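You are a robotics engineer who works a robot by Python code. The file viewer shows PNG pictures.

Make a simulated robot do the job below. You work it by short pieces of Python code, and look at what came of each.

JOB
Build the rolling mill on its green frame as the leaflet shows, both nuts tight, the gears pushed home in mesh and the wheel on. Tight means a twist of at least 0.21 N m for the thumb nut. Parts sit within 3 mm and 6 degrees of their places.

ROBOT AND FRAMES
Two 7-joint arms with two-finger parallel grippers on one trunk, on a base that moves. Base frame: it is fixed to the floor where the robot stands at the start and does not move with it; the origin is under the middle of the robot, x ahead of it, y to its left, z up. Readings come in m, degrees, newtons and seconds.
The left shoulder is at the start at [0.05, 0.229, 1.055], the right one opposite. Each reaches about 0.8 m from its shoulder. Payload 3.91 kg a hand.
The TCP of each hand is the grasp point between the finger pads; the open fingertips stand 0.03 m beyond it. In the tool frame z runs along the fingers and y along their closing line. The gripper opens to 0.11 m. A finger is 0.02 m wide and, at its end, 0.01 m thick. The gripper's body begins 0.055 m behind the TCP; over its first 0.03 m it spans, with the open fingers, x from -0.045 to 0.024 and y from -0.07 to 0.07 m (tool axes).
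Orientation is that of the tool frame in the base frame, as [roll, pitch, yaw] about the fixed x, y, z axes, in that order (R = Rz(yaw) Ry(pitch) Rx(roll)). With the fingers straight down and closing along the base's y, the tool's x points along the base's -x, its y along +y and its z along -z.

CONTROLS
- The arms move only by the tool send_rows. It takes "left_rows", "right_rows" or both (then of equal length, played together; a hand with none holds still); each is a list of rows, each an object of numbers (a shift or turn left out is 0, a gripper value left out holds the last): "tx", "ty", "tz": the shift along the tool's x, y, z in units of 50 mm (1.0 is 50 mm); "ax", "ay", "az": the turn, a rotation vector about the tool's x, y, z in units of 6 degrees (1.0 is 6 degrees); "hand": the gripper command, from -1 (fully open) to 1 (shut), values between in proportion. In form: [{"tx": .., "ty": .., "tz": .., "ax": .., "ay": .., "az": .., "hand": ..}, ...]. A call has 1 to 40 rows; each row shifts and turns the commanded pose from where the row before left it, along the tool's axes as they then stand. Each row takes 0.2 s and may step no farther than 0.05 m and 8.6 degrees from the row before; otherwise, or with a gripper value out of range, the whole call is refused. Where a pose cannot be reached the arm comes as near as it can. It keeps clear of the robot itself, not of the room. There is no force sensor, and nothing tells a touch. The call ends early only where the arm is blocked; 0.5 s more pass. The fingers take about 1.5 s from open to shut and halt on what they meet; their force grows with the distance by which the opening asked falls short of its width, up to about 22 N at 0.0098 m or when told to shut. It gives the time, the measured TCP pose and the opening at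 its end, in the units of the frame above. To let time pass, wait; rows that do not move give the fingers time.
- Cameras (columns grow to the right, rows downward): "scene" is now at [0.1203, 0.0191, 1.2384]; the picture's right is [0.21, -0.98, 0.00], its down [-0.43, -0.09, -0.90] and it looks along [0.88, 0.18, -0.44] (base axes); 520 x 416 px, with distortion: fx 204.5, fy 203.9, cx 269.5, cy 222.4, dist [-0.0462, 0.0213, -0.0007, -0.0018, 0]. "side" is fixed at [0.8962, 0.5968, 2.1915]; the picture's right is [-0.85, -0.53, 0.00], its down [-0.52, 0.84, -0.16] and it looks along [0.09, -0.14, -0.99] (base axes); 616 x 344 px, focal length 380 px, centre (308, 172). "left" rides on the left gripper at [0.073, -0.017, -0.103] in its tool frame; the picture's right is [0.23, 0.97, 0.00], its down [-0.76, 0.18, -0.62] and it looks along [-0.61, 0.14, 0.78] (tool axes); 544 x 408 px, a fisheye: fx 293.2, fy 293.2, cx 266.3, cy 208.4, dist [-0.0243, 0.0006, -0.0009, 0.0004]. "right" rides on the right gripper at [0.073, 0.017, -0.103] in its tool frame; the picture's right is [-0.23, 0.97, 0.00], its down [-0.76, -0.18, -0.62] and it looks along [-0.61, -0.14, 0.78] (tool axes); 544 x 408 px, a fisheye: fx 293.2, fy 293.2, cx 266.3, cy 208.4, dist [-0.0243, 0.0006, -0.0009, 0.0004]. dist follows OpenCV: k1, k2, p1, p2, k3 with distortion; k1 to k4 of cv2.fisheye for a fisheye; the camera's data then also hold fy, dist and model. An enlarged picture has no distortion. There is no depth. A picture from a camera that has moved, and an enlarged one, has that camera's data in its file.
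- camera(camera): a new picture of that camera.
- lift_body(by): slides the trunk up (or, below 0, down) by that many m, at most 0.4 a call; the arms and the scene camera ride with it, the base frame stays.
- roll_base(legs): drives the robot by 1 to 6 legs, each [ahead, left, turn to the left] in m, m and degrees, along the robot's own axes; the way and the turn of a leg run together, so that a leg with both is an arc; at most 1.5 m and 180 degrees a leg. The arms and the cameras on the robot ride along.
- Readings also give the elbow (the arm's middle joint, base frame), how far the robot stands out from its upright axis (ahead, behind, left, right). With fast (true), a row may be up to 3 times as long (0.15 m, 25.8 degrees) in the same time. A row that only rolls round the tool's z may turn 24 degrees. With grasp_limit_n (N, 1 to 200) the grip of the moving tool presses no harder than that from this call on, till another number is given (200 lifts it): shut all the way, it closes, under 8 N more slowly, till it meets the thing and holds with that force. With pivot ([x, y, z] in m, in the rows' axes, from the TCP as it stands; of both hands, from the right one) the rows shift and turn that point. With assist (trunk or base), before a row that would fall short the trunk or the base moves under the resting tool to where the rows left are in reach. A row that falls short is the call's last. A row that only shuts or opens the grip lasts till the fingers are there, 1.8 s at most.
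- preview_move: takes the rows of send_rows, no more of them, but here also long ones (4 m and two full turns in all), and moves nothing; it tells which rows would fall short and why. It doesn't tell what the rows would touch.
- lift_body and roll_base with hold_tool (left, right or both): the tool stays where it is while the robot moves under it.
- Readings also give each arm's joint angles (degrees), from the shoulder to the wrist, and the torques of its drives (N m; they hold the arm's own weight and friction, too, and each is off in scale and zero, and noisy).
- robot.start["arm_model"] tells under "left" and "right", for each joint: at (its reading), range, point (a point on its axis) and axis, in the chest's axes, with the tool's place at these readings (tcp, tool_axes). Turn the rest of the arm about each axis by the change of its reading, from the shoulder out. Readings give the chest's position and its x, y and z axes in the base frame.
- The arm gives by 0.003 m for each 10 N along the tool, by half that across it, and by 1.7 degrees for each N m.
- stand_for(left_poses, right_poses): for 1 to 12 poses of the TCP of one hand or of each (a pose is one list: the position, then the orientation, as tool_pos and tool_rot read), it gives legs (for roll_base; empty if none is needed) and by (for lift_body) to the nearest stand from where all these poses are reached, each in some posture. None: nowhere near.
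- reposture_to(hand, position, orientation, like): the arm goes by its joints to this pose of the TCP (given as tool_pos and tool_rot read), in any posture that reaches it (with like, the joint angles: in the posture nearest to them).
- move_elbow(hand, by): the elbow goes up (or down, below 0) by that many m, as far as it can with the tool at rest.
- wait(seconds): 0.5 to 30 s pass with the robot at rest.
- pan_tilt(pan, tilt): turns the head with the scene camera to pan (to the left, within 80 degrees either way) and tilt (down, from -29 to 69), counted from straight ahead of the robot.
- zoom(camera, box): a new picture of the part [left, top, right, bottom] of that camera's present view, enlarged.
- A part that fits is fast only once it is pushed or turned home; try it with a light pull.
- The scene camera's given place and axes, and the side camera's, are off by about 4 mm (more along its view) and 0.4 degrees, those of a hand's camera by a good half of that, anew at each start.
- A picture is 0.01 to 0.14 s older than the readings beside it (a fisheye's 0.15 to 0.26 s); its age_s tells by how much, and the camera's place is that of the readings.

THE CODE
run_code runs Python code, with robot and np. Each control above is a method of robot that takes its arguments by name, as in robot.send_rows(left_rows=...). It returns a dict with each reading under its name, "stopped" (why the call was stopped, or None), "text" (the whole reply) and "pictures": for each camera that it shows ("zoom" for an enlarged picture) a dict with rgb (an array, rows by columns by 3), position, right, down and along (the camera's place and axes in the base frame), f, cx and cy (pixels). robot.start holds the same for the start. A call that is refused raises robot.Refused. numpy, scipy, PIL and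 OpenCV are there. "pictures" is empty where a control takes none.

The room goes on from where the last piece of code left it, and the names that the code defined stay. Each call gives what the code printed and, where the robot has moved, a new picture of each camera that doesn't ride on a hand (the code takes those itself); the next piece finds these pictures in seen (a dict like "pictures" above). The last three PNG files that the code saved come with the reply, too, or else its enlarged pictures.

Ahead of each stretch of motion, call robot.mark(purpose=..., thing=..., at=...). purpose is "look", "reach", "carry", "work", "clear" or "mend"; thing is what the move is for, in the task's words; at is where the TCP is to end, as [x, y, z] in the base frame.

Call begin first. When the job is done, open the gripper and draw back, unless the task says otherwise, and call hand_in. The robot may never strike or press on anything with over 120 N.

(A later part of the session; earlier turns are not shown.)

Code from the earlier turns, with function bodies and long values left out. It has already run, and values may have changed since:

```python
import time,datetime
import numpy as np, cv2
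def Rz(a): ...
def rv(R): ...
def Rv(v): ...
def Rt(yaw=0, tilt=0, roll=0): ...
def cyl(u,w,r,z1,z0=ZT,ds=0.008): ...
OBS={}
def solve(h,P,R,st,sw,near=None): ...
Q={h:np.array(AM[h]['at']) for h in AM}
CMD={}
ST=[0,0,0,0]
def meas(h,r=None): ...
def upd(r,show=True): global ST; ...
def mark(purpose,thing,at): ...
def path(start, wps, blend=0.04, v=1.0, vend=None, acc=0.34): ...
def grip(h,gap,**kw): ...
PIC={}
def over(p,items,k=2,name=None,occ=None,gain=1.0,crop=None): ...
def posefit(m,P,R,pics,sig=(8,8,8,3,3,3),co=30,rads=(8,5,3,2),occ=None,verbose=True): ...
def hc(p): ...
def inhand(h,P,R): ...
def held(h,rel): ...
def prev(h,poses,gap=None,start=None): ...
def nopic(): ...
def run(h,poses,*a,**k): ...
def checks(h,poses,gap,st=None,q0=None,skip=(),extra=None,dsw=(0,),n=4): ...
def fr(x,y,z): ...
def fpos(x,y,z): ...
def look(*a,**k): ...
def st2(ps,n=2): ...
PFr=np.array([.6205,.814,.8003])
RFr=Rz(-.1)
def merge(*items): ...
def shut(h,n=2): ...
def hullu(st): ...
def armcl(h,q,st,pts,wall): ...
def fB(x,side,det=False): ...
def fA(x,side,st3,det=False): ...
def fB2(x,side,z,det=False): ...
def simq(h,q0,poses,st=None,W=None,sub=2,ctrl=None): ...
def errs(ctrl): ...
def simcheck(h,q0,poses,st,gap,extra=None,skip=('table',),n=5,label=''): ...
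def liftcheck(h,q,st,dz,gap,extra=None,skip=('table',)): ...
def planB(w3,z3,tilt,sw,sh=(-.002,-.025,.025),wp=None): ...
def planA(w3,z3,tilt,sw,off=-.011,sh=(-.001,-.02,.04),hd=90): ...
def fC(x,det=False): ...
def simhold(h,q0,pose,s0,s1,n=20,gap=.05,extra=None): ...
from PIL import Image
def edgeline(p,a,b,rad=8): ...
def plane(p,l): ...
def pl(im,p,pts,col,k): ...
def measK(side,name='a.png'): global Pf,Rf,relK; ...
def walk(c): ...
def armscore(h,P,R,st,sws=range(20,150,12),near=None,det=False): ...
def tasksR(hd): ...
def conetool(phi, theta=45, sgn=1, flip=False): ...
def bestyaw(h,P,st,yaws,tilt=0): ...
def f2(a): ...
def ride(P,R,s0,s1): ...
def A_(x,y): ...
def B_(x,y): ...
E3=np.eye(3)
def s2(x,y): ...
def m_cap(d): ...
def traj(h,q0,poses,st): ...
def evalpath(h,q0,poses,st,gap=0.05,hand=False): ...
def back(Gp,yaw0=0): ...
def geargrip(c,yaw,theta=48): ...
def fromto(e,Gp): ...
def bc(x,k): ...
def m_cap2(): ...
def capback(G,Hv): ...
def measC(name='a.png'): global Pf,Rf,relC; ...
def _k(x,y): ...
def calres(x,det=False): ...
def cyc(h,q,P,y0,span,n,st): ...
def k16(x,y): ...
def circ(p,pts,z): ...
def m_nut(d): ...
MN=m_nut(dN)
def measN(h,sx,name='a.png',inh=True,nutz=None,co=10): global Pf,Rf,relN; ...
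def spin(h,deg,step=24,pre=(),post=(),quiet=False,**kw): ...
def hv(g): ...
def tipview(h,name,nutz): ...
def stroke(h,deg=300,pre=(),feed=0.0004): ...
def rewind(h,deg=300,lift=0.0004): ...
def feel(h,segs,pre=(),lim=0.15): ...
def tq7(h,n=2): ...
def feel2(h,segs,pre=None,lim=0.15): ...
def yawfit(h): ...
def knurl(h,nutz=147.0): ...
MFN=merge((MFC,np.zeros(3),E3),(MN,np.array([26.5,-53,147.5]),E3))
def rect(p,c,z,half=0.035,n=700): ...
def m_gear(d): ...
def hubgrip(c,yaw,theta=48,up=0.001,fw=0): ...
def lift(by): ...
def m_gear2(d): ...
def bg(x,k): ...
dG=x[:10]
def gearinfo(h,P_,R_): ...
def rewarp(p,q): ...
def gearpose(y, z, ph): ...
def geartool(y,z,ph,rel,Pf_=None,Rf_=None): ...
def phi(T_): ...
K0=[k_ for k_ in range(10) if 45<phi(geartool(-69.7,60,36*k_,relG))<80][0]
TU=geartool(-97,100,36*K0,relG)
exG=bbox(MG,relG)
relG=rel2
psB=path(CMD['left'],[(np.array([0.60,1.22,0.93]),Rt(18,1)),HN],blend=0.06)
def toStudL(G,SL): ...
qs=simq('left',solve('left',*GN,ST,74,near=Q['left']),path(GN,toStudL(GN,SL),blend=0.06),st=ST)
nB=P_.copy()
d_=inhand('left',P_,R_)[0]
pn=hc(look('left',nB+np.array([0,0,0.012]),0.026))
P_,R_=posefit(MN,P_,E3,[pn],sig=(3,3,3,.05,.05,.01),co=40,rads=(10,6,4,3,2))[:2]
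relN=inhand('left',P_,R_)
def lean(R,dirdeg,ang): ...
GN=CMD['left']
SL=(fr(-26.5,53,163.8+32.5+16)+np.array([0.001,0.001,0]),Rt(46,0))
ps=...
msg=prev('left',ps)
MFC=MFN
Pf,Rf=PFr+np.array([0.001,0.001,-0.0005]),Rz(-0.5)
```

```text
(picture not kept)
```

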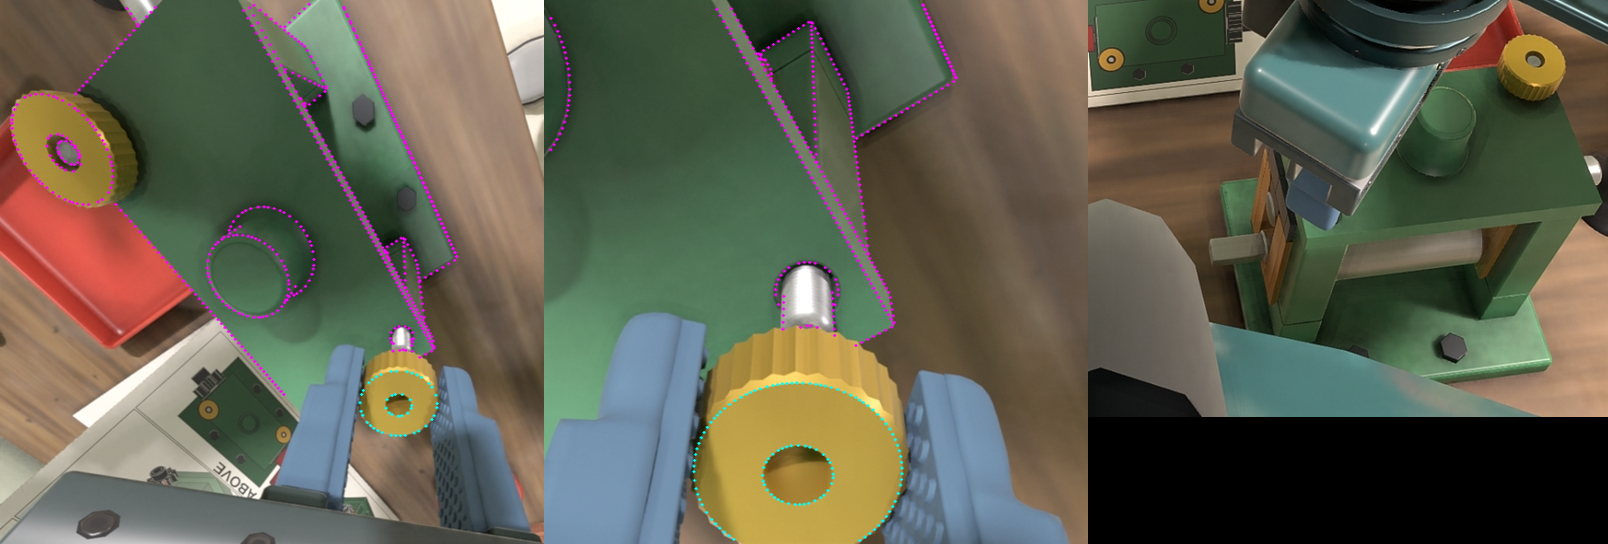

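```python
P_,R_=held('left',relN)
T=(CMD['left'][0]+fpos(-26.5,53,166.5)-P_,CMD['left'][1])
run('left',st2(path(CMD['left'],[T],v=0.15)))
measN('left',-1,co=8);
cyc('left',Q['left'],CMD['left'][0]-np.array([0,0,0.015]),46,300,5,ST)
```

```text
t 321.3 stand [ 0.2815  1.0023  1.2816 -7.5   ]
left P [0.5971 0.8677 1.0006] yaw,tilt,roll [46.5 -0.  -0.1] gap 0.0273 q [  62.1   -1.   -80.8   96.3   62.7 -101.5  146.4] sw 63 | meas-cmd mm [ 4.6  0.5 -1. ] deg [-0.07 -0.07  0.5 ]
   torq [11.92, -2.51, 5.77, 2.44, 0.06, 0.06, -0.05]
fit [ 0.16 -0.89 -2.11 -0.12  0.12  0.02] 
 sd [0.08 0.08 0.13 0.05 0.03 0.04] ['n429 med0.32', 'n271 med0.26']
frame [0.6173 0.8152 0.8018] [-0.88  0.32 -0.26]  nut-stud [ -0.2   -1.86 167.2 ]  tcp-stud [ -0.24  -2.4  199.88] tool tilt [0.32 0.26] in hand [-0.19  0.38 32.68]
    m17 c109 e0 sw94 [  84.   -2. -104.   96.   82.  -77. -147.] | m16 c109 e0 sw65 [ 63.  -1. -84.  96.  63. -98. 147.]
    m19 c109 e0 sw95 [  84.   -2. -104.   96.   83.  -77. -147.] | m17 c109 e0 sw66 [ 64.  -1. -85.  96.  64. -98. 147.]
    m20 c109 e0 sw95 [  85.   -2. -104.   96.   83.  -77. -146.] | m17 c109 e0 sw67 [ 64.  -1. -85.  96.  65. -97. 148.]
    m20 c109 e0 sw95 [  85.   -2. -104.   96.   83.  -77. -146.] | m17 c109 e0 sw67 [ 64.  -1. -85.  96.  65. -97. 148.]
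    m20 c109 e0 sw95 [  85.   -2. -104.   96.   83.  -77. -146.] | m18 c109 e0 sw67 [ 64.  -1. -86.  96.  65. -97. 148.]
at 321 s; pictures: scene, side, z.png, a.png
```

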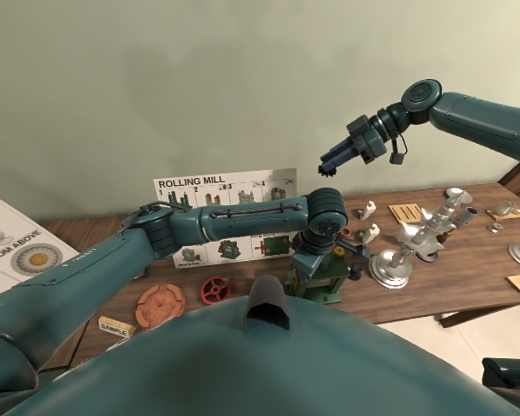

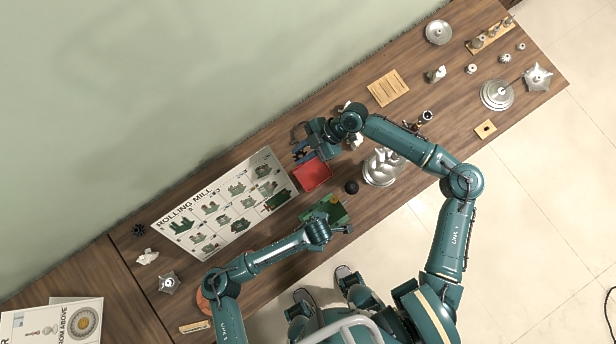

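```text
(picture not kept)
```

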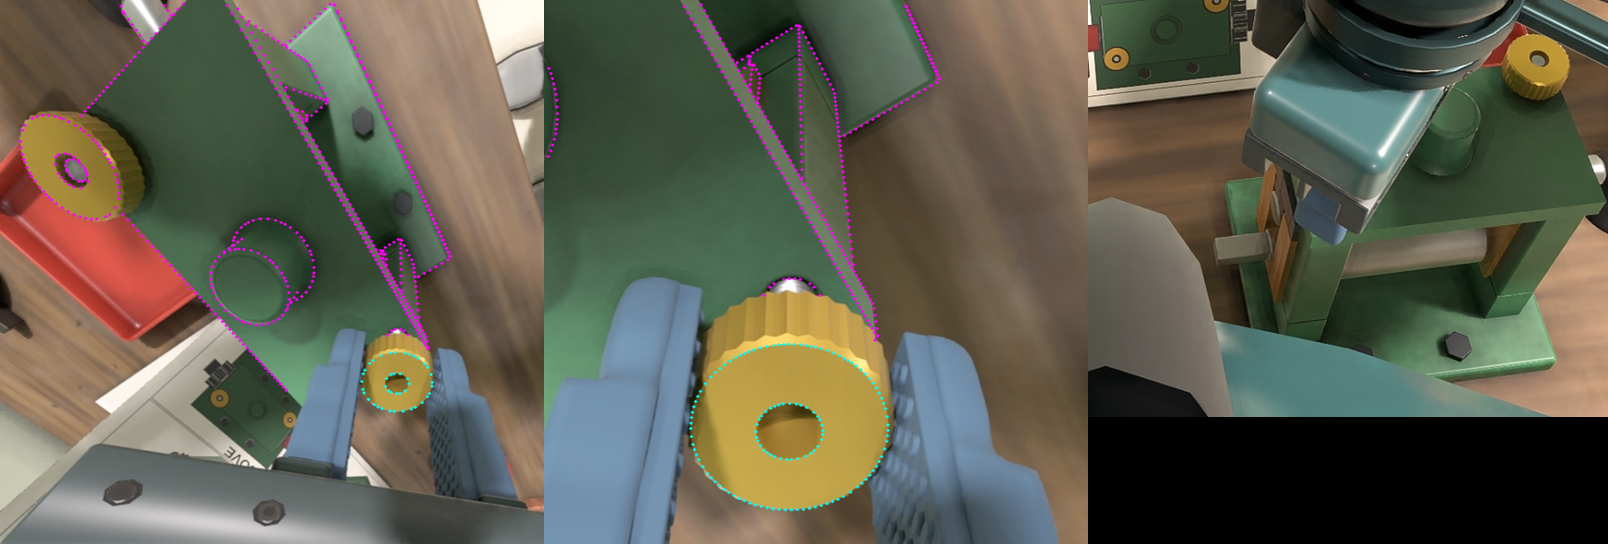

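```python
T=(CMD['left'][0]+np.array([0.0,0.0017,-0.0028]),CMD['left'][1])
run('left',st2([T]))
measN('left',-1,co=8);
```

```text
t 322.0 stand [ 0.2815  1.0023  1.2816 -7.5   ]
left P [0.5975 0.869  0.9983] yaw,tilt,roll [46.5 -0.  -0. ] gap 0.0273 q [  61.7   -0.6  -81.    96.5   62.4 -101.2  146.2] sw 63 | meas-cmd mm [ 5.1  0.2 -0.5] deg [-0.  -0.   0.5]
   torq [12.18, -3.27, 5.66, 2.92, -0.02, 0.03, 0.01]
fit [-0.76  0.51  1.13 -0.    0.02 -0.01] 
 sd [0.08 0.09 0.12 0.05 0.03 0.04] ['n433 med0.30', 'n234 med0.23']
frame [0.6166 0.8148 0.8023] [-0.89  0.34 -0.26]  nut-stud [  0.44   0.25 163.93]  tcp-stud [  0.4   -0.29 196.56] tool tilt [0.34 0.26] in hand [-0.18  0.38 32.64]
at 322 s; pictures: scene, side, z.png, a.png
```

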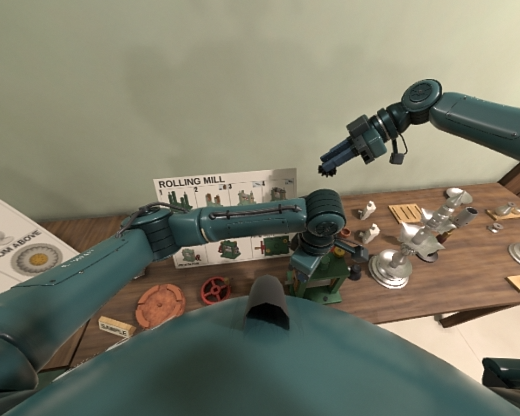

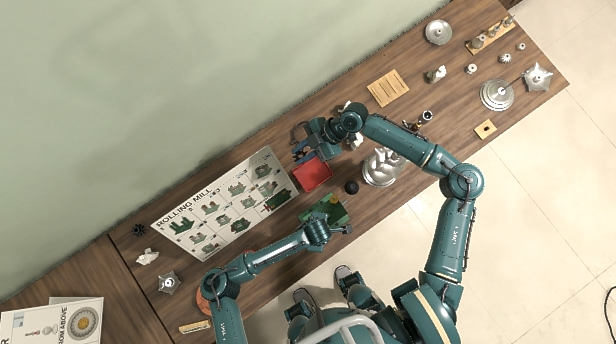

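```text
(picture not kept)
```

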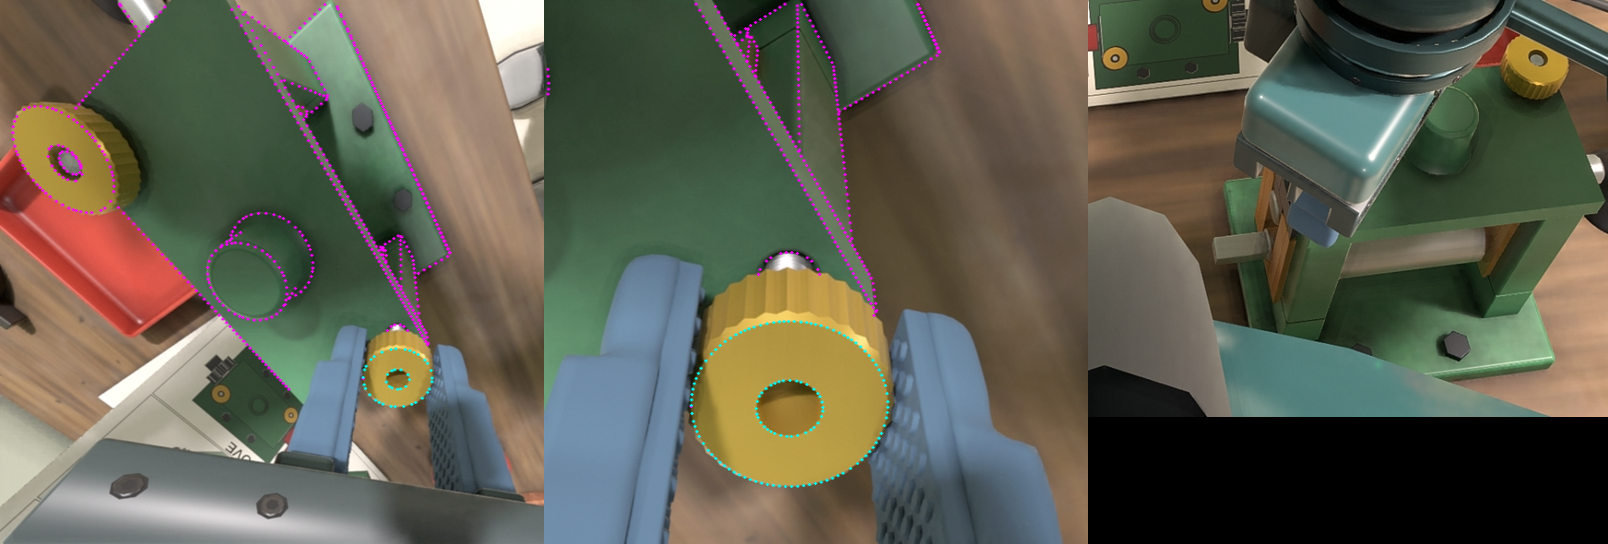

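```python
T=(CMD['left'][0]+np.array([-0.0005,-0.0001,-0.0130]),CMD['left'][1])
run('left',st2(path(CMD['left'],[T],v=0.06)))
measN('left',-1,co=25);
```

```text
t 323.7 stand [ 0.2818  1.0023  1.2817 -7.5   ]
left P [0.5967 0.8681 0.9847] yaw,tilt,roll [46.5  0.1 -0.2] gap 0.0273 q [  60.8   -0.5  -82.    95.8   61.1 -100.   145.8] sw 63 | meas-cmd mm [ 4.8 -0.7 -1.1] deg [-0.07 -0.21  0.5 ]
   torq [10.71, -3.99, 4.28, 3.35, 0.67, 0.1, 0.02]
fit [ 0.19  0.64 -1.34  0.07  0.19 -0.04] 
 sd [0.08 0.09 0.13 0.06 0.03 0.05] ['n421 med0.28', 'n225 med0.23']
frame [0.6157 0.8157 0.8006] [-0.93  0.53 -0.2 ]  nut-stud [  0.45  -0.44 152.37]  tcp-stud [  0.21  -0.96 185.07] tool tilt [0.53 0.2 ] in hand [-0.26  0.33 32.7 ]
at 324 s; pictures: scene, side, z.png, a.png
```

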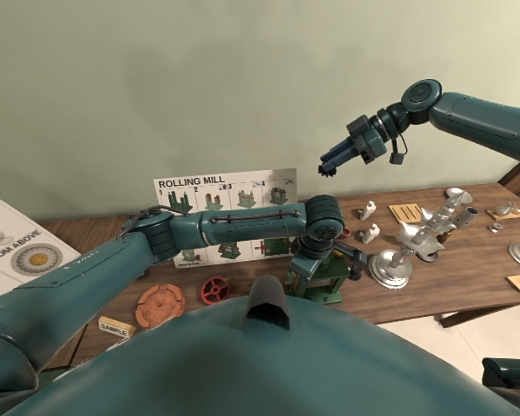

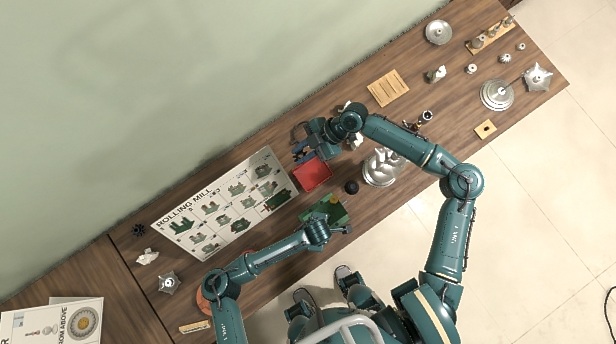

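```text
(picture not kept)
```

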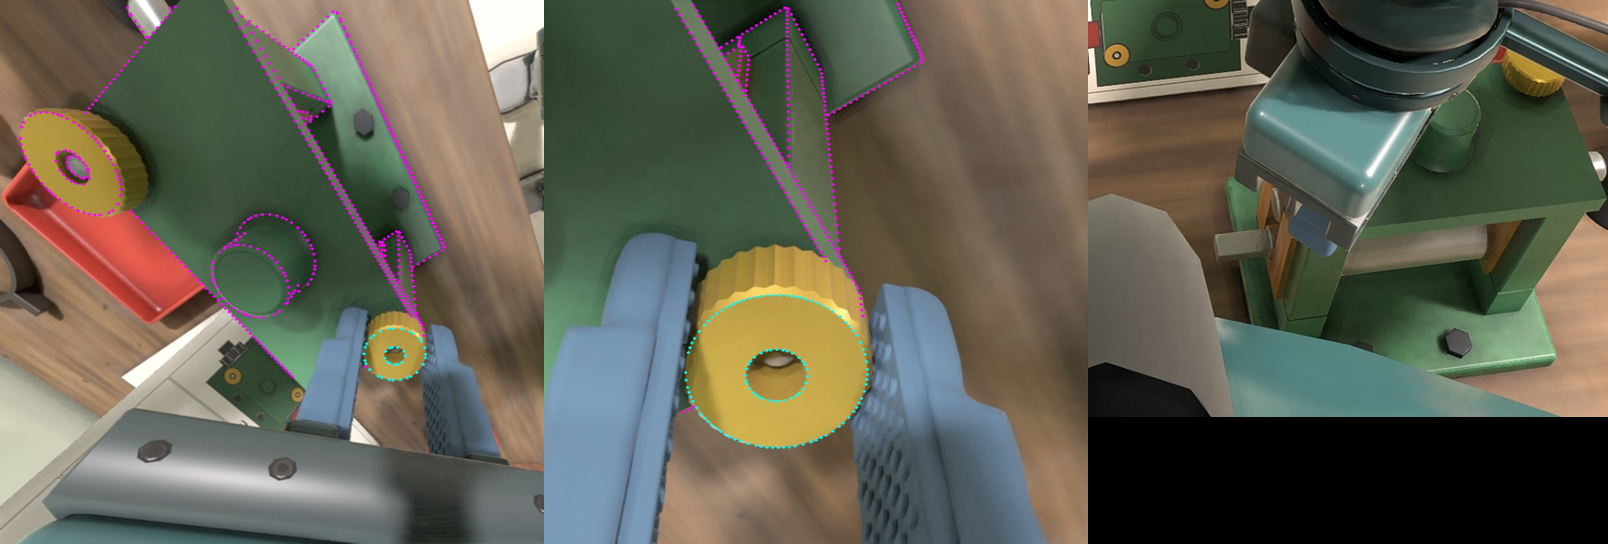

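```python
print(robot.preview_move(left_rows=[{'az':295/13/6}]*13)['text'][:300])
mark('work','thumb nut',CMD['left'][0]-np.array([0,0,0.003]))
r=spin('left',295,post=[{}],quiet=True); print('stroke',Q['left'],r['left_joint torques'][6],r['left_finger_gap'],r['stopped'])
assert not r['stopped']
r=rewind('left',deg=295,lift=0)
P_,R_=measN('left',-1,inh=False,nutz=151.4,co=20); nz=(Rf.T@(P_-Pf))[2]*1000
```

```text
every row is in reach
stroke [  83.8   -1.5 -103.3   96.    82.3  -77.4 -142. ] -0.08 0.0272 None
rewind: q7 145.8 torque7 -0.05 sw 63 arm clearance 108
fit [-0.06  0.84  0.86  0.1  -0.45  0.09] 
 sd [0.08 0.09 0.12 0.05 0.03 0.05] ['n428 med0.33', 'n218 med0.26']
frame [0.6178 0.8152 0.8015] [-0.84  0.09 -0.09]  nut-stud [  0.02  -0.61 151.88]  tcp-stud [ -0.4   -0.13 184.31] tool tilt [0.09 0.09] in hand [ 0.13 -0.63 32.43]
at 331 s; pictures: scene, side, z.png, a.png
```

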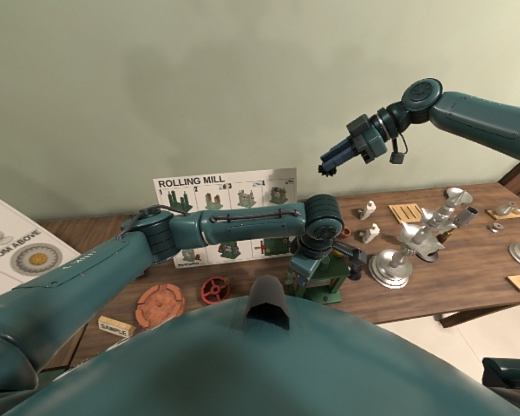

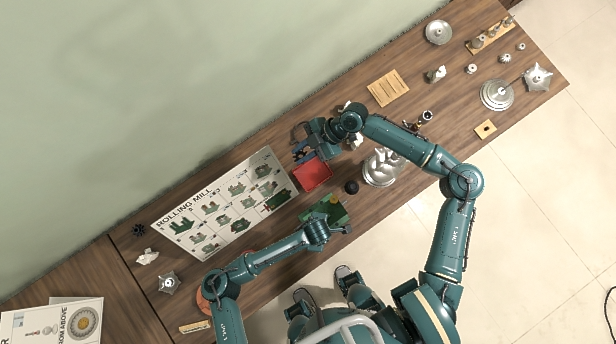

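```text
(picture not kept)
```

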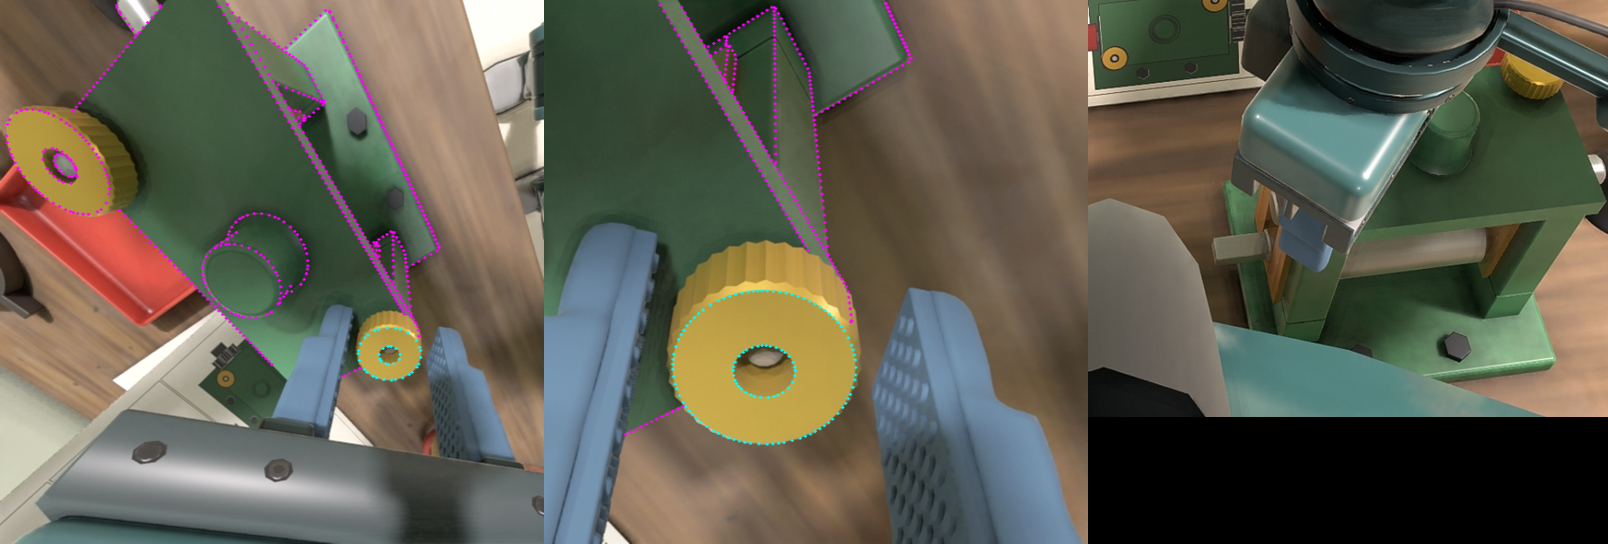

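```python
for i in range(3):
    r=stroke('left',deg=295,feed=0.0006)
    if r['stopped'] or abs(r['left_joint torques'][6])>0.2: break
    r=rewind('left',deg=295,lift=0)
    P_,R_=measN('left',-1,inh=False,nutz=nz-1,co=14); nz=(Rf.T@(P_-Pf))[2]*1000
    if r['stopped']: break
```

```text
stroke: q7 -142.3 torque7 0.05 gap 0.0268 sw 94 [12.2, -0.86, 4.91, 1.72, 0.49, -0.47, 0.05]
rewind: q7 146.1 torque7 0.00 sw 64 arm clearance 106
fit [-0.5   0.31  0.58 -0.11 -0.03  0.28] 
 sd [0.08 0.09 0.12 0.05 0.03 0.05] ['n423 med0.34', 'n217 med0.24']
frame [0.618  0.8146 0.8017] [-0.56  0.05 -0.2 ]  nut-stud [  0.24  -0.37 150.57]  tcp-stud [ -0.22   0.22 183.57] tool tilt [0.05 0.2 ] in hand [ 0.22 -0.8  33.  ]
stroke: q7 -142.0 torque7 0.01 gap 0.0273 sw 94 [13.16, -0.12, 5.62, 1.99, 0.36, -0.48, 0.01]
rewind: q7 146.4 torque7 0.00 sw 64 arm clearance 108
fit [-0.33 -0.08 -0.41 -0.03  0.3  -0.27] 
 sd [0.08 0.09 0.11 0.05 0.03 0.05] ['n418 med0.39', 'n220 med0.28']
frame [0.617  0.8145 0.801 ] [-0.83  0.35 -0.23]  nut-stud [  0.41  -0.32 149.45]  tcp-stud [ -0.47   0.17 183.59] tool tilt [0.35 0.23] in hand [ 0.   -0.92 34.15]
stroke: q7 -142.0 torque7 -0.06 gap 0.0268 sw 95 [11.94, -0.37, 4.96, 1.82, 0.46, -0.29, -0.06]
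rewind: q7 146.5 torque7 -0.11 sw 65 arm clearance 106
fit [-0.11  0.25 -0.3   0.17 -0.19  0.33] 
 sd [0.08 0.09 0.11 0.05 0.03 0.05] ['n426 med0.38', 'n215 med0.28']
frame [0.6184 0.8152 0.8017] [-0.51  0.17 -0.06]  nut-stud [  0.14  -0.58 148.73]  tcp-stud [ -0.96   0.08 182.24] tool tilt [0.17 0.06] in hand [-0.18 -1.21 33.51]
at 354 s; pictures: scene, side, z.png, a.png
```

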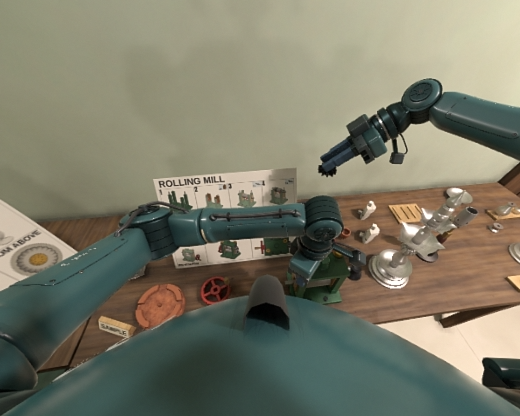

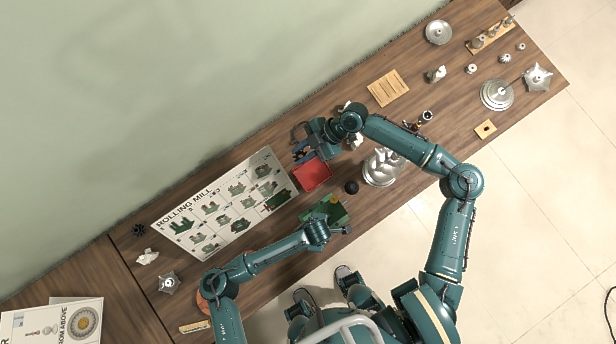

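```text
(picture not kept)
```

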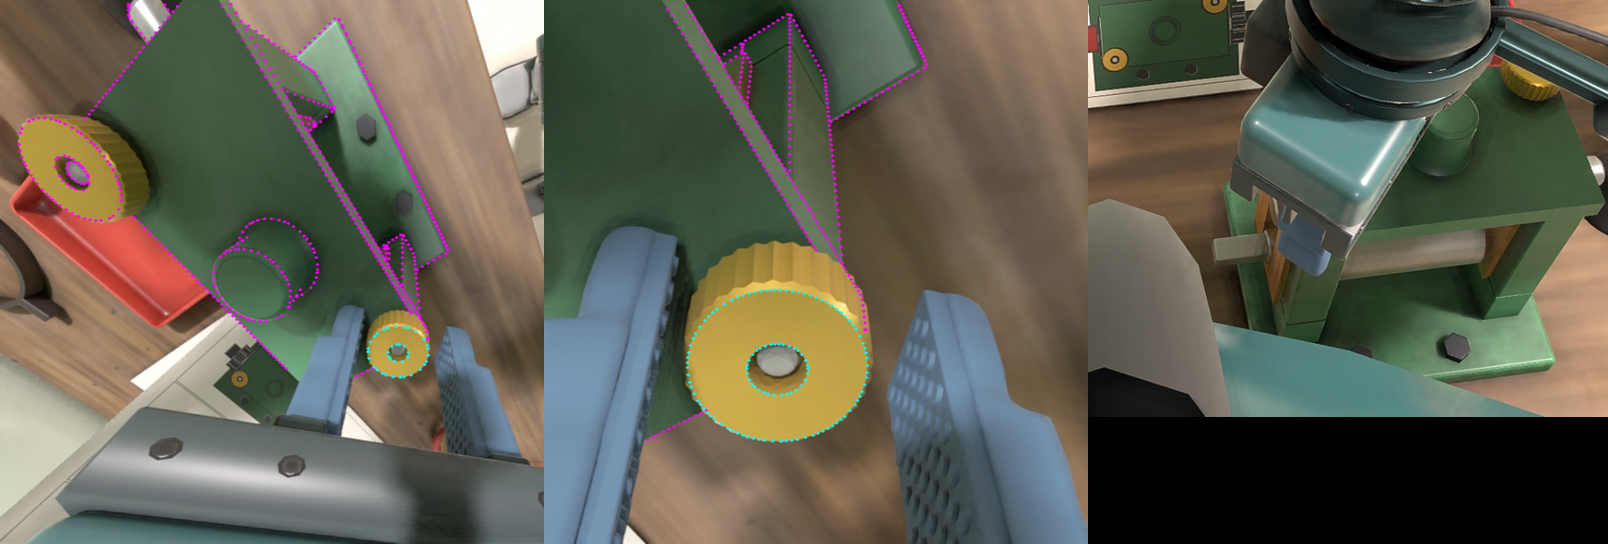

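```python
def step(h,d,pre=(),**kw):
    r=spin(h,d,pre=pre,post=[{}] if kw.pop('rest',True) else [],quiet=True,**kw)
    e=np.degrees(rv(CMD[h][1].T@meas(h,r)[1]))[2]
    print('  +%.0f: q7 %.1f torque7 %.2f lag %.1f gap %.4f'%(d,Q[h][6],r[h+'_joint torques'][6],e,r[h+'_finger_gap']),{k:float(v) for k,v in knurl(h).items()})
    return r
step('left',197,pre=[{'ty':-0.0008/0.05,'tz':0.0006/0.05},{'hand':1}])
step('left',50)
step('left',50);
```

```text
+197: q7 -45.0 torque7 -0.07 lag -0.3 gap 0.0272 {'inhand': 8.09, 'world_cw': 9.86, 'fyaw': -2.98, 'amp': 143.0}
  +50: q7 -94.3 torque7 -0.02 lag -0.5 gap 0.0272 {'inhand': 7.81, 'world_cw': 11.2, 'fyaw': -6.36, 'amp': 179.0}
  +50: q7 -143.5 torque7 -0.29 lag -1.0 gap 0.0265 {'inhand': 8.15, 'world_cw': 9.83, 'fyaw': -1.82, 'amp': 179.0}
at 359 s; pictures: scene, side, z.png
```

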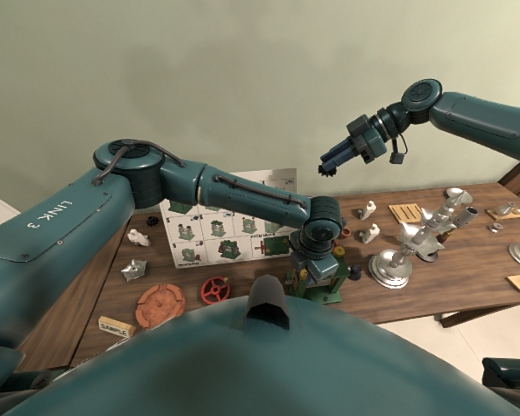

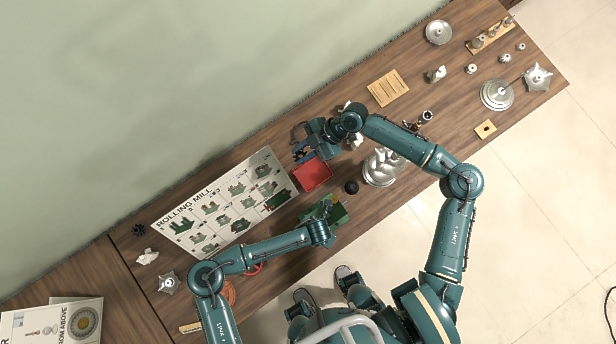

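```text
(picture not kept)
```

```python
r=rewind('left',deg=144,lift=0); print({k:float(v) for k,v in knurl('left').items()})
r=step('left',25.5,pre=[{'hand':1}],step=25.5,fast=True)
r=step('left',25.5,step=25.5,fast=True)
r=step('left',25.5,step=25.5,fast=True)
```

```text
rewind: q7 -1.0 torque7 0.03 sw 86 arm clearance 106
{'inhand': 4.83, 'world_cw': 9.8, 'fyaw': -0.78, 'amp': 69.0}
  +26: q7 -26.0 torque7 -0.21 lag -0.7 gap 0.0268 {'inhand': 2.17, 'world_cw': 9.78, 'fyaw': -1.14, 'amp': 71.0}
  +26: q7 -51.6 torque7 -0.16 lag -0.6 gap 0.0268 {'inhand': 0.44, 'world_cw': 10.46, 'fyaw': -1.73, 'amp': 168.0}
  +26: q7 -76.7 torque7 -0.20 lag -0.7 gap 0.0271 {'inhand': 11.12, 'world_cw': 10.56, 'fyaw': -4.06, 'amp': 177.0}
at 364 s; pictures: scene, side, z.png
```

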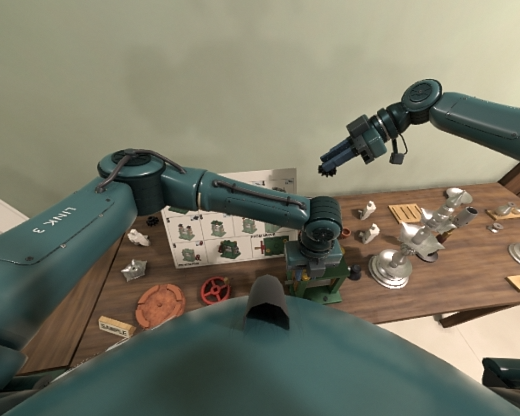

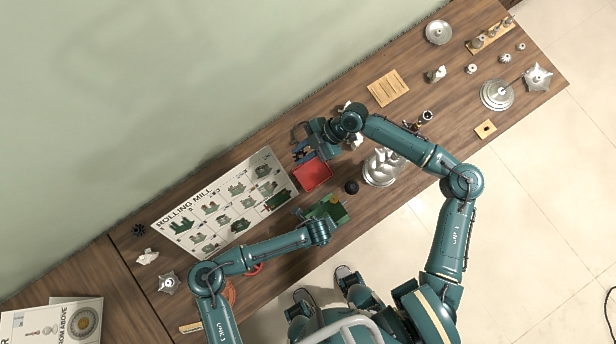

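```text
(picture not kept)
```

```python
r=robot.wait(seconds=0.5); upd(r,False); print(r['left_joint torques'][6],{k:float(v) for k,v in knurl('left').items()})
r=spin('left',22.5,step=25.5,fast=True,quiet=True); print('torque',r['left_joint torques'][6],Q['left'][6])
r=robot.wait(seconds=0.5); upd(r,False); print(r['left_joint torques'][6],Q['left'][6],{k:float(v) for k,v in knurl('left').items()})
Image.fromarray(tipview('left','n5',147.5)).save('a.png')
```

```text
-0.11 {'inhand': 8.15, 'world_cw': 10.89, 'fyaw': -0.76, 'amp': 181.0}
torque -0.18 -99.2
-0.1 -99.2 {'inhand': 8.51, 'world_cw': 11.15, 'fyaw': -0.86, 'amp': 171.0}
at 365 s; pictures: scene, side, z.png, a.png
```

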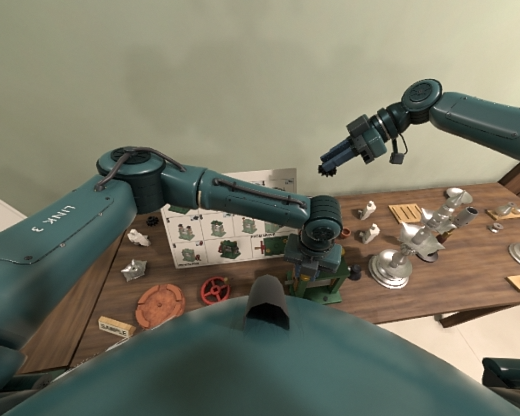

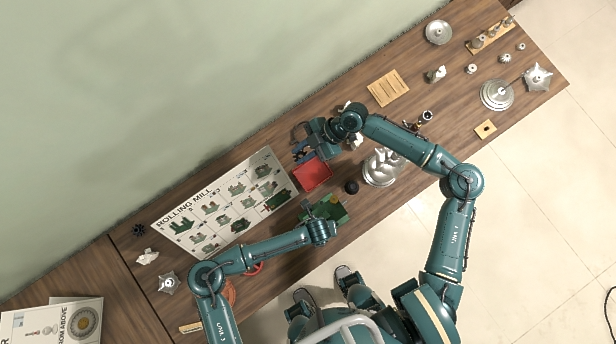

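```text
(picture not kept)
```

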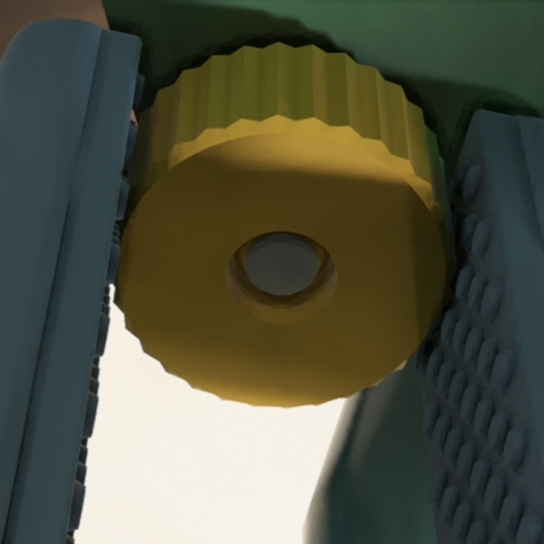

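```python
mark('clear','thumb nut',CMD['left'][0]+np.array([0,0,0.05]))
grip('left',0.04)
P_,R_=measN('left',-1,inh=False,nutz=147.5,co=14)
MFN=merge((MFC,np.zeros(3),E3),(MN,np.array([-26.3,52.6,147.5]),E3))
OBS['nutB']=cyl(0.594,0.867,0.0145,0.966,0.947,ds=0.005)
from scipy.spatial.transform import Rotation as Rot_, Slerp as Slerp_
def slerp(Ra,Rb,s): return Slerp_([0,1],Rot_.from_matrix([Ra,Rb]))(s).as_matrix()
TL=geartool(-100,60,36*K0,relG)
R0_=CMD['right'][1]
def W2T(W,R): return (np.array(W)+0.19*R[:,2],R)
print('wrist now',CMD['right'][0]-0.19*R0_[:,2],'target',TL[0]-0.19*TL[1][:,2],np.degrees(np.linalg.norm(rv(TL[1]@R0_.T))))
for wl in ([((0.68,0.69,1.27),.1),((0.54,0.66,1.16),.4),((0.475,0.57,1.02),.8)],[((0.66,0.69,1.27),.15),((0.52,0.64,1.15),.55),((0.465,0.55,1.0),.95)]):
    wps=[W2T(W,slerp(R0_,TL[1],s)) for W,s in wl]+[(TL[0]+np.array([-0.012,-0.004,0.015]),TL[1])]
    psR=path(CMD['right'],wps,blend=0.06,v=0.8)
    q=checks('right',psR,0.024,extra=exG,skip=('table',),n=8)
    q=checks('right',path(psR[-1],[TL,geartool(-69,60,36*K0,relG)],v=0.2,blend=0.005),0.024,q0=q,skip=('table',),n=6)
```

```text
left P [0.5963 0.8689 0.982 ] yaw,tilt,roll [154.4   0.2   0.1] gap 0.0399 q [  81.9   -1.2 -102.3   95.5   80.7  -78.8  -99.6] sw 92 | meas-cmd mm [ 3.7  0.8 -1.4] deg [-0.    0.22  0.4 ]
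   torq [12.99, -0.56, 6.13, 0.64, 0.02, 0.05, -0.06]
fit [ 1.03  0.68 -0.98  0.03 -0.05 -0.1 ] 
 sd [0.18 0.22 0.09 0.09 0.07 0.06] ['n338 med0.44', 'n73 med0.24']
frame [0.6174 0.8142 0.802 ] [-0.6   0.12 -0.03]  nut-stud [  0.27   0.1  146.87]  tcp-stud [  0.72   0.6  181.32] tool tilt [0.12 0.03] in hand [-0.25  0.69 34.45]
wrist now [0.7713 0.6354 1.2843] target [0.4861 0.5454 0.9397] 132.53721214804165
  rows 24 sw [ 91  94  99 107 104 100  95] margin 4 err 0.0000 qend [-20  60 -20  97 151 -32  -5]
   dsw 0 part@17/cap -12, part@17/frame -12, part@20/rollsin -11, part@18/blockR -10, part@18/bushes -6, part@18/nutA 19, part@23/bell 21, box@21/lamp 25
  rows 6 sw [93 91 89 88 88 87 87] margin 16 err 0.0000 qend [-16  55 -23  97 141 -29   1]
   dsw 0 f-@5/rollsin 1, f-@1/bell 13, f+@5/bushes 18, f+@5/frame 23, mot@1/lamp 23, f+u@5/blockR 41
  rows 24 sw [ 91  94  97 103 104 102  95] margin 4 err 0.0001 qend [-20  60 -19  97 149 -32  -4]
   dsw 0 part@18/cap -9, part@18/frame -3, part@18/blockR -1, part@21/rollsin 1, part@19/bushes 4, part@19/nutA 14, part@23/bell 21, box@22/lamp 23
  rows 6 sw [93 90 89 88 87 87 87] margin 17 err 0.0000 qend [-16  54 -23  97 141 -29   1]
   dsw 0 f-@5/rollsin 1, f-@1/bell 13, f+@5/bushes 18, f+@5/frame 23, mot@1/lamp 23, f+u@5/blockR 41
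at 366 s; pictures: scene, side, z.png, a.png
```

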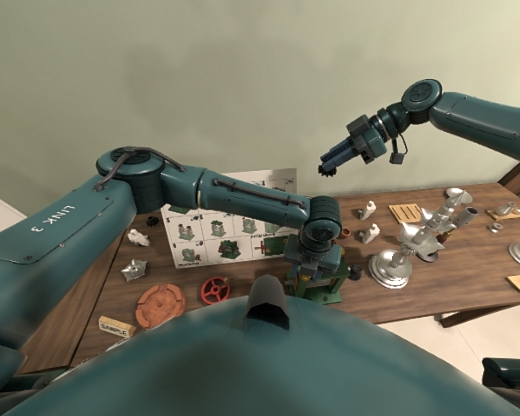

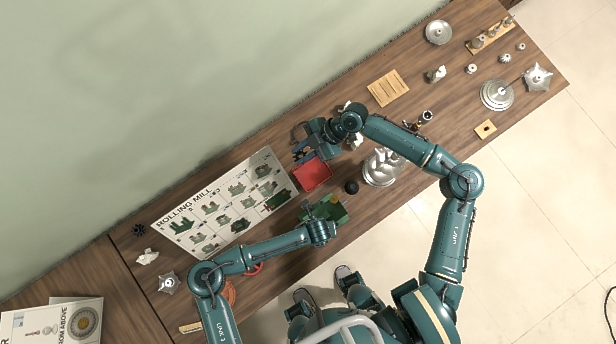

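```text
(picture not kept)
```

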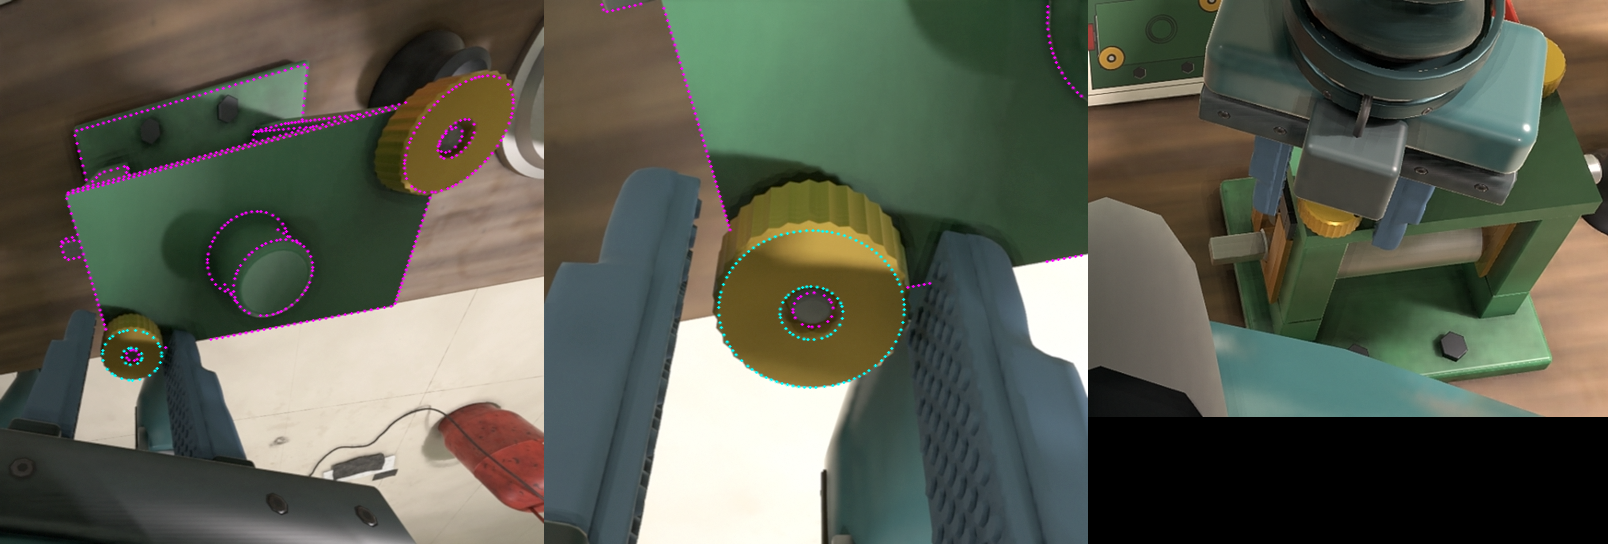

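```python
import inspect
np.set_printoptions(precision=4,suppress=True,linewidth=160)
for k_,v_ in OBS.items():
    v_=np.array(v_) if not isinstance(v_,(dict,)) else v_
    try: print(k_,v_.shape,v_.min(0),v_.max(0))
    except Exception as e: print(k_,type(v_))
print('relG',relG); print('CMD',CMD); print('ST',ST); print('Q',Q); print('dG',dG); print('exG',exG); print(PFr,RFr,Pf,Rf,K0, TL, TU)
print(PIC.keys())
print(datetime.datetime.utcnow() if hasattr(datetime,'datetime') else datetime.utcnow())
```

```text
lamp (1617, 3) [0.5741 0.477  0.801 ] [0.706 0.609 1.163]
torch (545, 3) [0.6462 0.3291 0.801 ] [0.726  0.4089 1.028 ]
torchknob (82, 3) [0.7107 0.3572 0.801 ] [0.734  0.3808 0.858 ]
rod (427, 3) [ 0.5461 -0.058   0.801 ] [0.678 0.074 1.014]
bell (135, 3) [0.6213 0.6421 0.801 ] [0.675  0.6959 0.841 ]
tray (330, 3) [0.725 0.69  0.801] [0.827 0.812 0.823]
pot (92, 3) [0.779  0.6295 0.801 ] [0.815  0.6645 0.838 ]
ring (346, 3) [0.862 0.612 0.801] [0.962 0.752 0.823]
stone1 (482, 3) [0.864 0.497 0.801] [0.917 0.547 0.87 ]
stone2 (520, 3) [0.754 0.532 0.801] [0.805 0.587 0.87 ]
stone3 (558, 3) [0.784 0.132 0.801] [0.834 0.197 0.87 ]
stone4 (596, 3) [0.847 1.362 0.801] [0.897 1.432 0.87 ]
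dish (306, 3) [ 0.8872 -0.026   0.801 ] [0.993 0.08  0.828]
pegblock (474, 3) [0.507 0.09  0.801] [0.557 0.162 0.848]
spool (72, 3) [0.7305 0.0051 0.801 ] [0.764  0.0389 0.828 ]
terra (450, 3) [0.5521 1.212  0.801 ] [0.688 1.348 0.828]
sample (590, 3) [0.542 1.342 0.801] [0.602 1.442 0.838]
star (225, 3) [0.71  1.35  0.801] [0.794 1.434 0.828]
leaflet (2700, 3) [0.746 0.836 0.799] [0.898 1.262 1.061]
frame (2120, 3) [0.5614 0.7399 0.8003] [0.6796 0.8881 0.9643]
strut (1152, 3) [0.864 0.924 0.799] [0.927 1.175 1.009]
bushes (1616, 3) [0.597  0.747  0.8423] [0.644  0.881  0.9163]
board (308, 3) [0.82  0.27  0.799] [0.925 0.4   0.812]
rollsin (1090, 3) [0.6004 0.721  0.8403] [0.6406 0.908  0.9203]
blockL (102, 3) [0.597 0.853 0.917] [0.644 0.881 0.934]
blockR (102, 3) [0.597 0.747 0.917] [0.644 0.775 0.934]
cap (717, 3) [0.585 0.749 0.935] [0.657 0.879 0.976]
nutA (100, 3) [0.6325 0.7467 0.947 ] [0.6615 0.7753 0.966 ]
nutB (100, 3) [0.5795 0.8527 0.947 ] [0.6085 0.8813 0.966 ]
relG (array([ 0.0236, -0.0005,  0.0384]), array([[ 0.0649, -0.6582, -0.7501],
       [-0.9953, -0.097 , -0.001 ],
       [-0.0721,  0.7466, -0.6614]]))
CMD {'left': (array([0.5925, 0.8682, 0.9834]), array([[ 0.8988, -0.4384,  0.    ],
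       [-0.4384, -0.8988,  0.    ],
       [ 0.    ,  0.    , -1.    ]])), 'right': (array([0.7962, 0.7743, 1.1572]), array([[-0.118 , -0.9843,  0.1311],
       [-0.6586,  0.1764,  0.7315],
       [-0.7431,  0.    , -0.6691]]))}
ST [np.float64(0.28080707061328475), np.float64(1.0022095035937275), np.float64(1.2818), -7.5]
Q {'left': array([  81.9,   -1.2, -102.3,   95.5,   80.7,  -78.8,  -99.6]), 'right': array([ 91.4,  47.8, -91.7,  80.8, 133.6, -64.4, -65.1])}
dG [23.6992  0.8291 18.9702  2.7178 15.3778  2.4655 13.8392 12.0046 27.2137  7.3416]
exG {'part': (array([-0.0237, -0.0228,  0.    ]), array([0.0237, 0.0228, 0.0272]), (array([ 0.0236, -0.0005,  0.0384]), array([[ 0.0635, -0.6599, -0.7486],
       [-0.9955, -0.095 , -0.0008],
       [-0.0706,  0.7453, -0.663 ]])))}
[0.6205 0.814  0.8003] [[ 1.      0.0017  0.    ]
 [-0.0017  1.     -0.    ]
 [-0.      0.      1.    ]] [0.6174 0.8142 0.802 ] [[ 0.9999  0.0105  0.0021]
 [-0.0105  0.9999  0.0005]
 [-0.002  -0.0005  1.    ]] 4 (array([0.6091, 0.6709, 0.8674]), array([[-0.5693,  0.5065,  0.6475],
       [ 0.7511,  0.0001,  0.6602],
       [ 0.3344,  0.8622, -0.3805]])) (array([0.6093, 0.6739, 0.9074]), array([[-0.5699,  0.5083,  0.6456],
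       [ 0.7496, -0.0001,  0.6619],
       [ 0.3365,  0.8612, -0.381 ]]))
dict_keys(['s1_frame', 's1_bush', 's1_back', 's2_leafR', 's2_bushB', 's2_bushA', 's2_frame', 'h0', 'h1', 'fing60', 'h2', 'h3', 'h4', 's4', 'h5', 'h6', 'h7', 'h8', 'h9', 'last', 'rolls1', 'blkA1', 'gearA1', 'roll1a', 'blkA2', 'Hh', 'wall0', 'side_rolls', 'wallS', 'wall1', 'slot1', 'wall2', 'slot2', 'bL0', 'bL1', 'gearA2', 'blkA3', 'wideA', 'stoneA', 'capS', 'capT', 'cap0', 'wheel0', 'capH', 'self_right', 'self_left', 'nutA0', 'nutAw', 'nutA1', 'nutA2', 'n1', 'n2', 'n3', 'n4', 'gA3', 'gA3w', 'gA4', 'gB0', 'st4a', 'n5'])
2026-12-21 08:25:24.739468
at 366 s; pictures: none, as the robot has not moved
```

```python
a=robot.camera(camera='scene')['pictures']['scene']; b=robot.camera(camera='side')['pictures']['side']
Image.fromarray(a['rgb']).resize((1040,832),Image.LANCZOS).save('a.png'); Image.fromarray(b['rgb']).resize((1232,688),Image.LANCZOS).save('b.png')
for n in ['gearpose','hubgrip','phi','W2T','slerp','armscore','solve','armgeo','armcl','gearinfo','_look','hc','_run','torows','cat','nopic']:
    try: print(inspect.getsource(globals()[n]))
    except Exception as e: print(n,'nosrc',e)
```

```text
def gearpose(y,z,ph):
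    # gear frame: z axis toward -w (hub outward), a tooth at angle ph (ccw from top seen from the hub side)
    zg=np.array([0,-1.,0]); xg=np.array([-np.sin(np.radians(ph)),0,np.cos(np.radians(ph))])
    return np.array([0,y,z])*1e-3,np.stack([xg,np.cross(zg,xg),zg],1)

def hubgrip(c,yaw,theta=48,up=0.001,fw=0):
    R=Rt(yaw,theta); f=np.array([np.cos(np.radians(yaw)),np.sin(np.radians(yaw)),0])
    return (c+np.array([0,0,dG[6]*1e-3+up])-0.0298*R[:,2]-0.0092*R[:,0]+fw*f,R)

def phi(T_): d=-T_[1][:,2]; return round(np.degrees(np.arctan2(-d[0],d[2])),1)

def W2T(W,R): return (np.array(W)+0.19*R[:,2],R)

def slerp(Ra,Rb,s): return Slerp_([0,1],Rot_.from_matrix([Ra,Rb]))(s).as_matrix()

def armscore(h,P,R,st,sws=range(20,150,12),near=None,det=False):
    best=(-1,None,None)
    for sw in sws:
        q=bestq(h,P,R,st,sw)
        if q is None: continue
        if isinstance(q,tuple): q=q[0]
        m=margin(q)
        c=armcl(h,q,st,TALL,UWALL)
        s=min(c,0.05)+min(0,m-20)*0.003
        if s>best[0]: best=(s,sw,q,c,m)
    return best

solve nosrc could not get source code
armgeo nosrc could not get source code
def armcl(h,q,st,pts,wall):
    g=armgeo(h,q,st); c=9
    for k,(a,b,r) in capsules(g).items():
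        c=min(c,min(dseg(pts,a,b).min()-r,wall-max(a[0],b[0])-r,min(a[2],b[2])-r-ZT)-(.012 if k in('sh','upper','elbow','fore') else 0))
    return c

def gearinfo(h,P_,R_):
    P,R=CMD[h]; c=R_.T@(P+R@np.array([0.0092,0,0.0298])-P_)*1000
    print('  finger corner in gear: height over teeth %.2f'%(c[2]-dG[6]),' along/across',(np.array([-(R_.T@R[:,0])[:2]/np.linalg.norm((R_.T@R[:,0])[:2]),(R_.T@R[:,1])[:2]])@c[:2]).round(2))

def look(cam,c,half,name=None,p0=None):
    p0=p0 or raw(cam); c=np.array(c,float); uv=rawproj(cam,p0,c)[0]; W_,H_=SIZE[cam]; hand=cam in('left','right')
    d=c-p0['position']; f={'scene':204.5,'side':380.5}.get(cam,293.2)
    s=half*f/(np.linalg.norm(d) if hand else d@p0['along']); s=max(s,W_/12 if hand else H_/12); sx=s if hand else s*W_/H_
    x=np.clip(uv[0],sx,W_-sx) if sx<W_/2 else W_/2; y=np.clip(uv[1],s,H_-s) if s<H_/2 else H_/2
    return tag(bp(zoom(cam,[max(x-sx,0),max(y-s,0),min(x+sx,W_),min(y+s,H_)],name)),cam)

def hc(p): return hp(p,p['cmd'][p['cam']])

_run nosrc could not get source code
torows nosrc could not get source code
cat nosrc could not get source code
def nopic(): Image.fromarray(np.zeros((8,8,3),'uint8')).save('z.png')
at 366 s; pictures: a.png, b.png
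```

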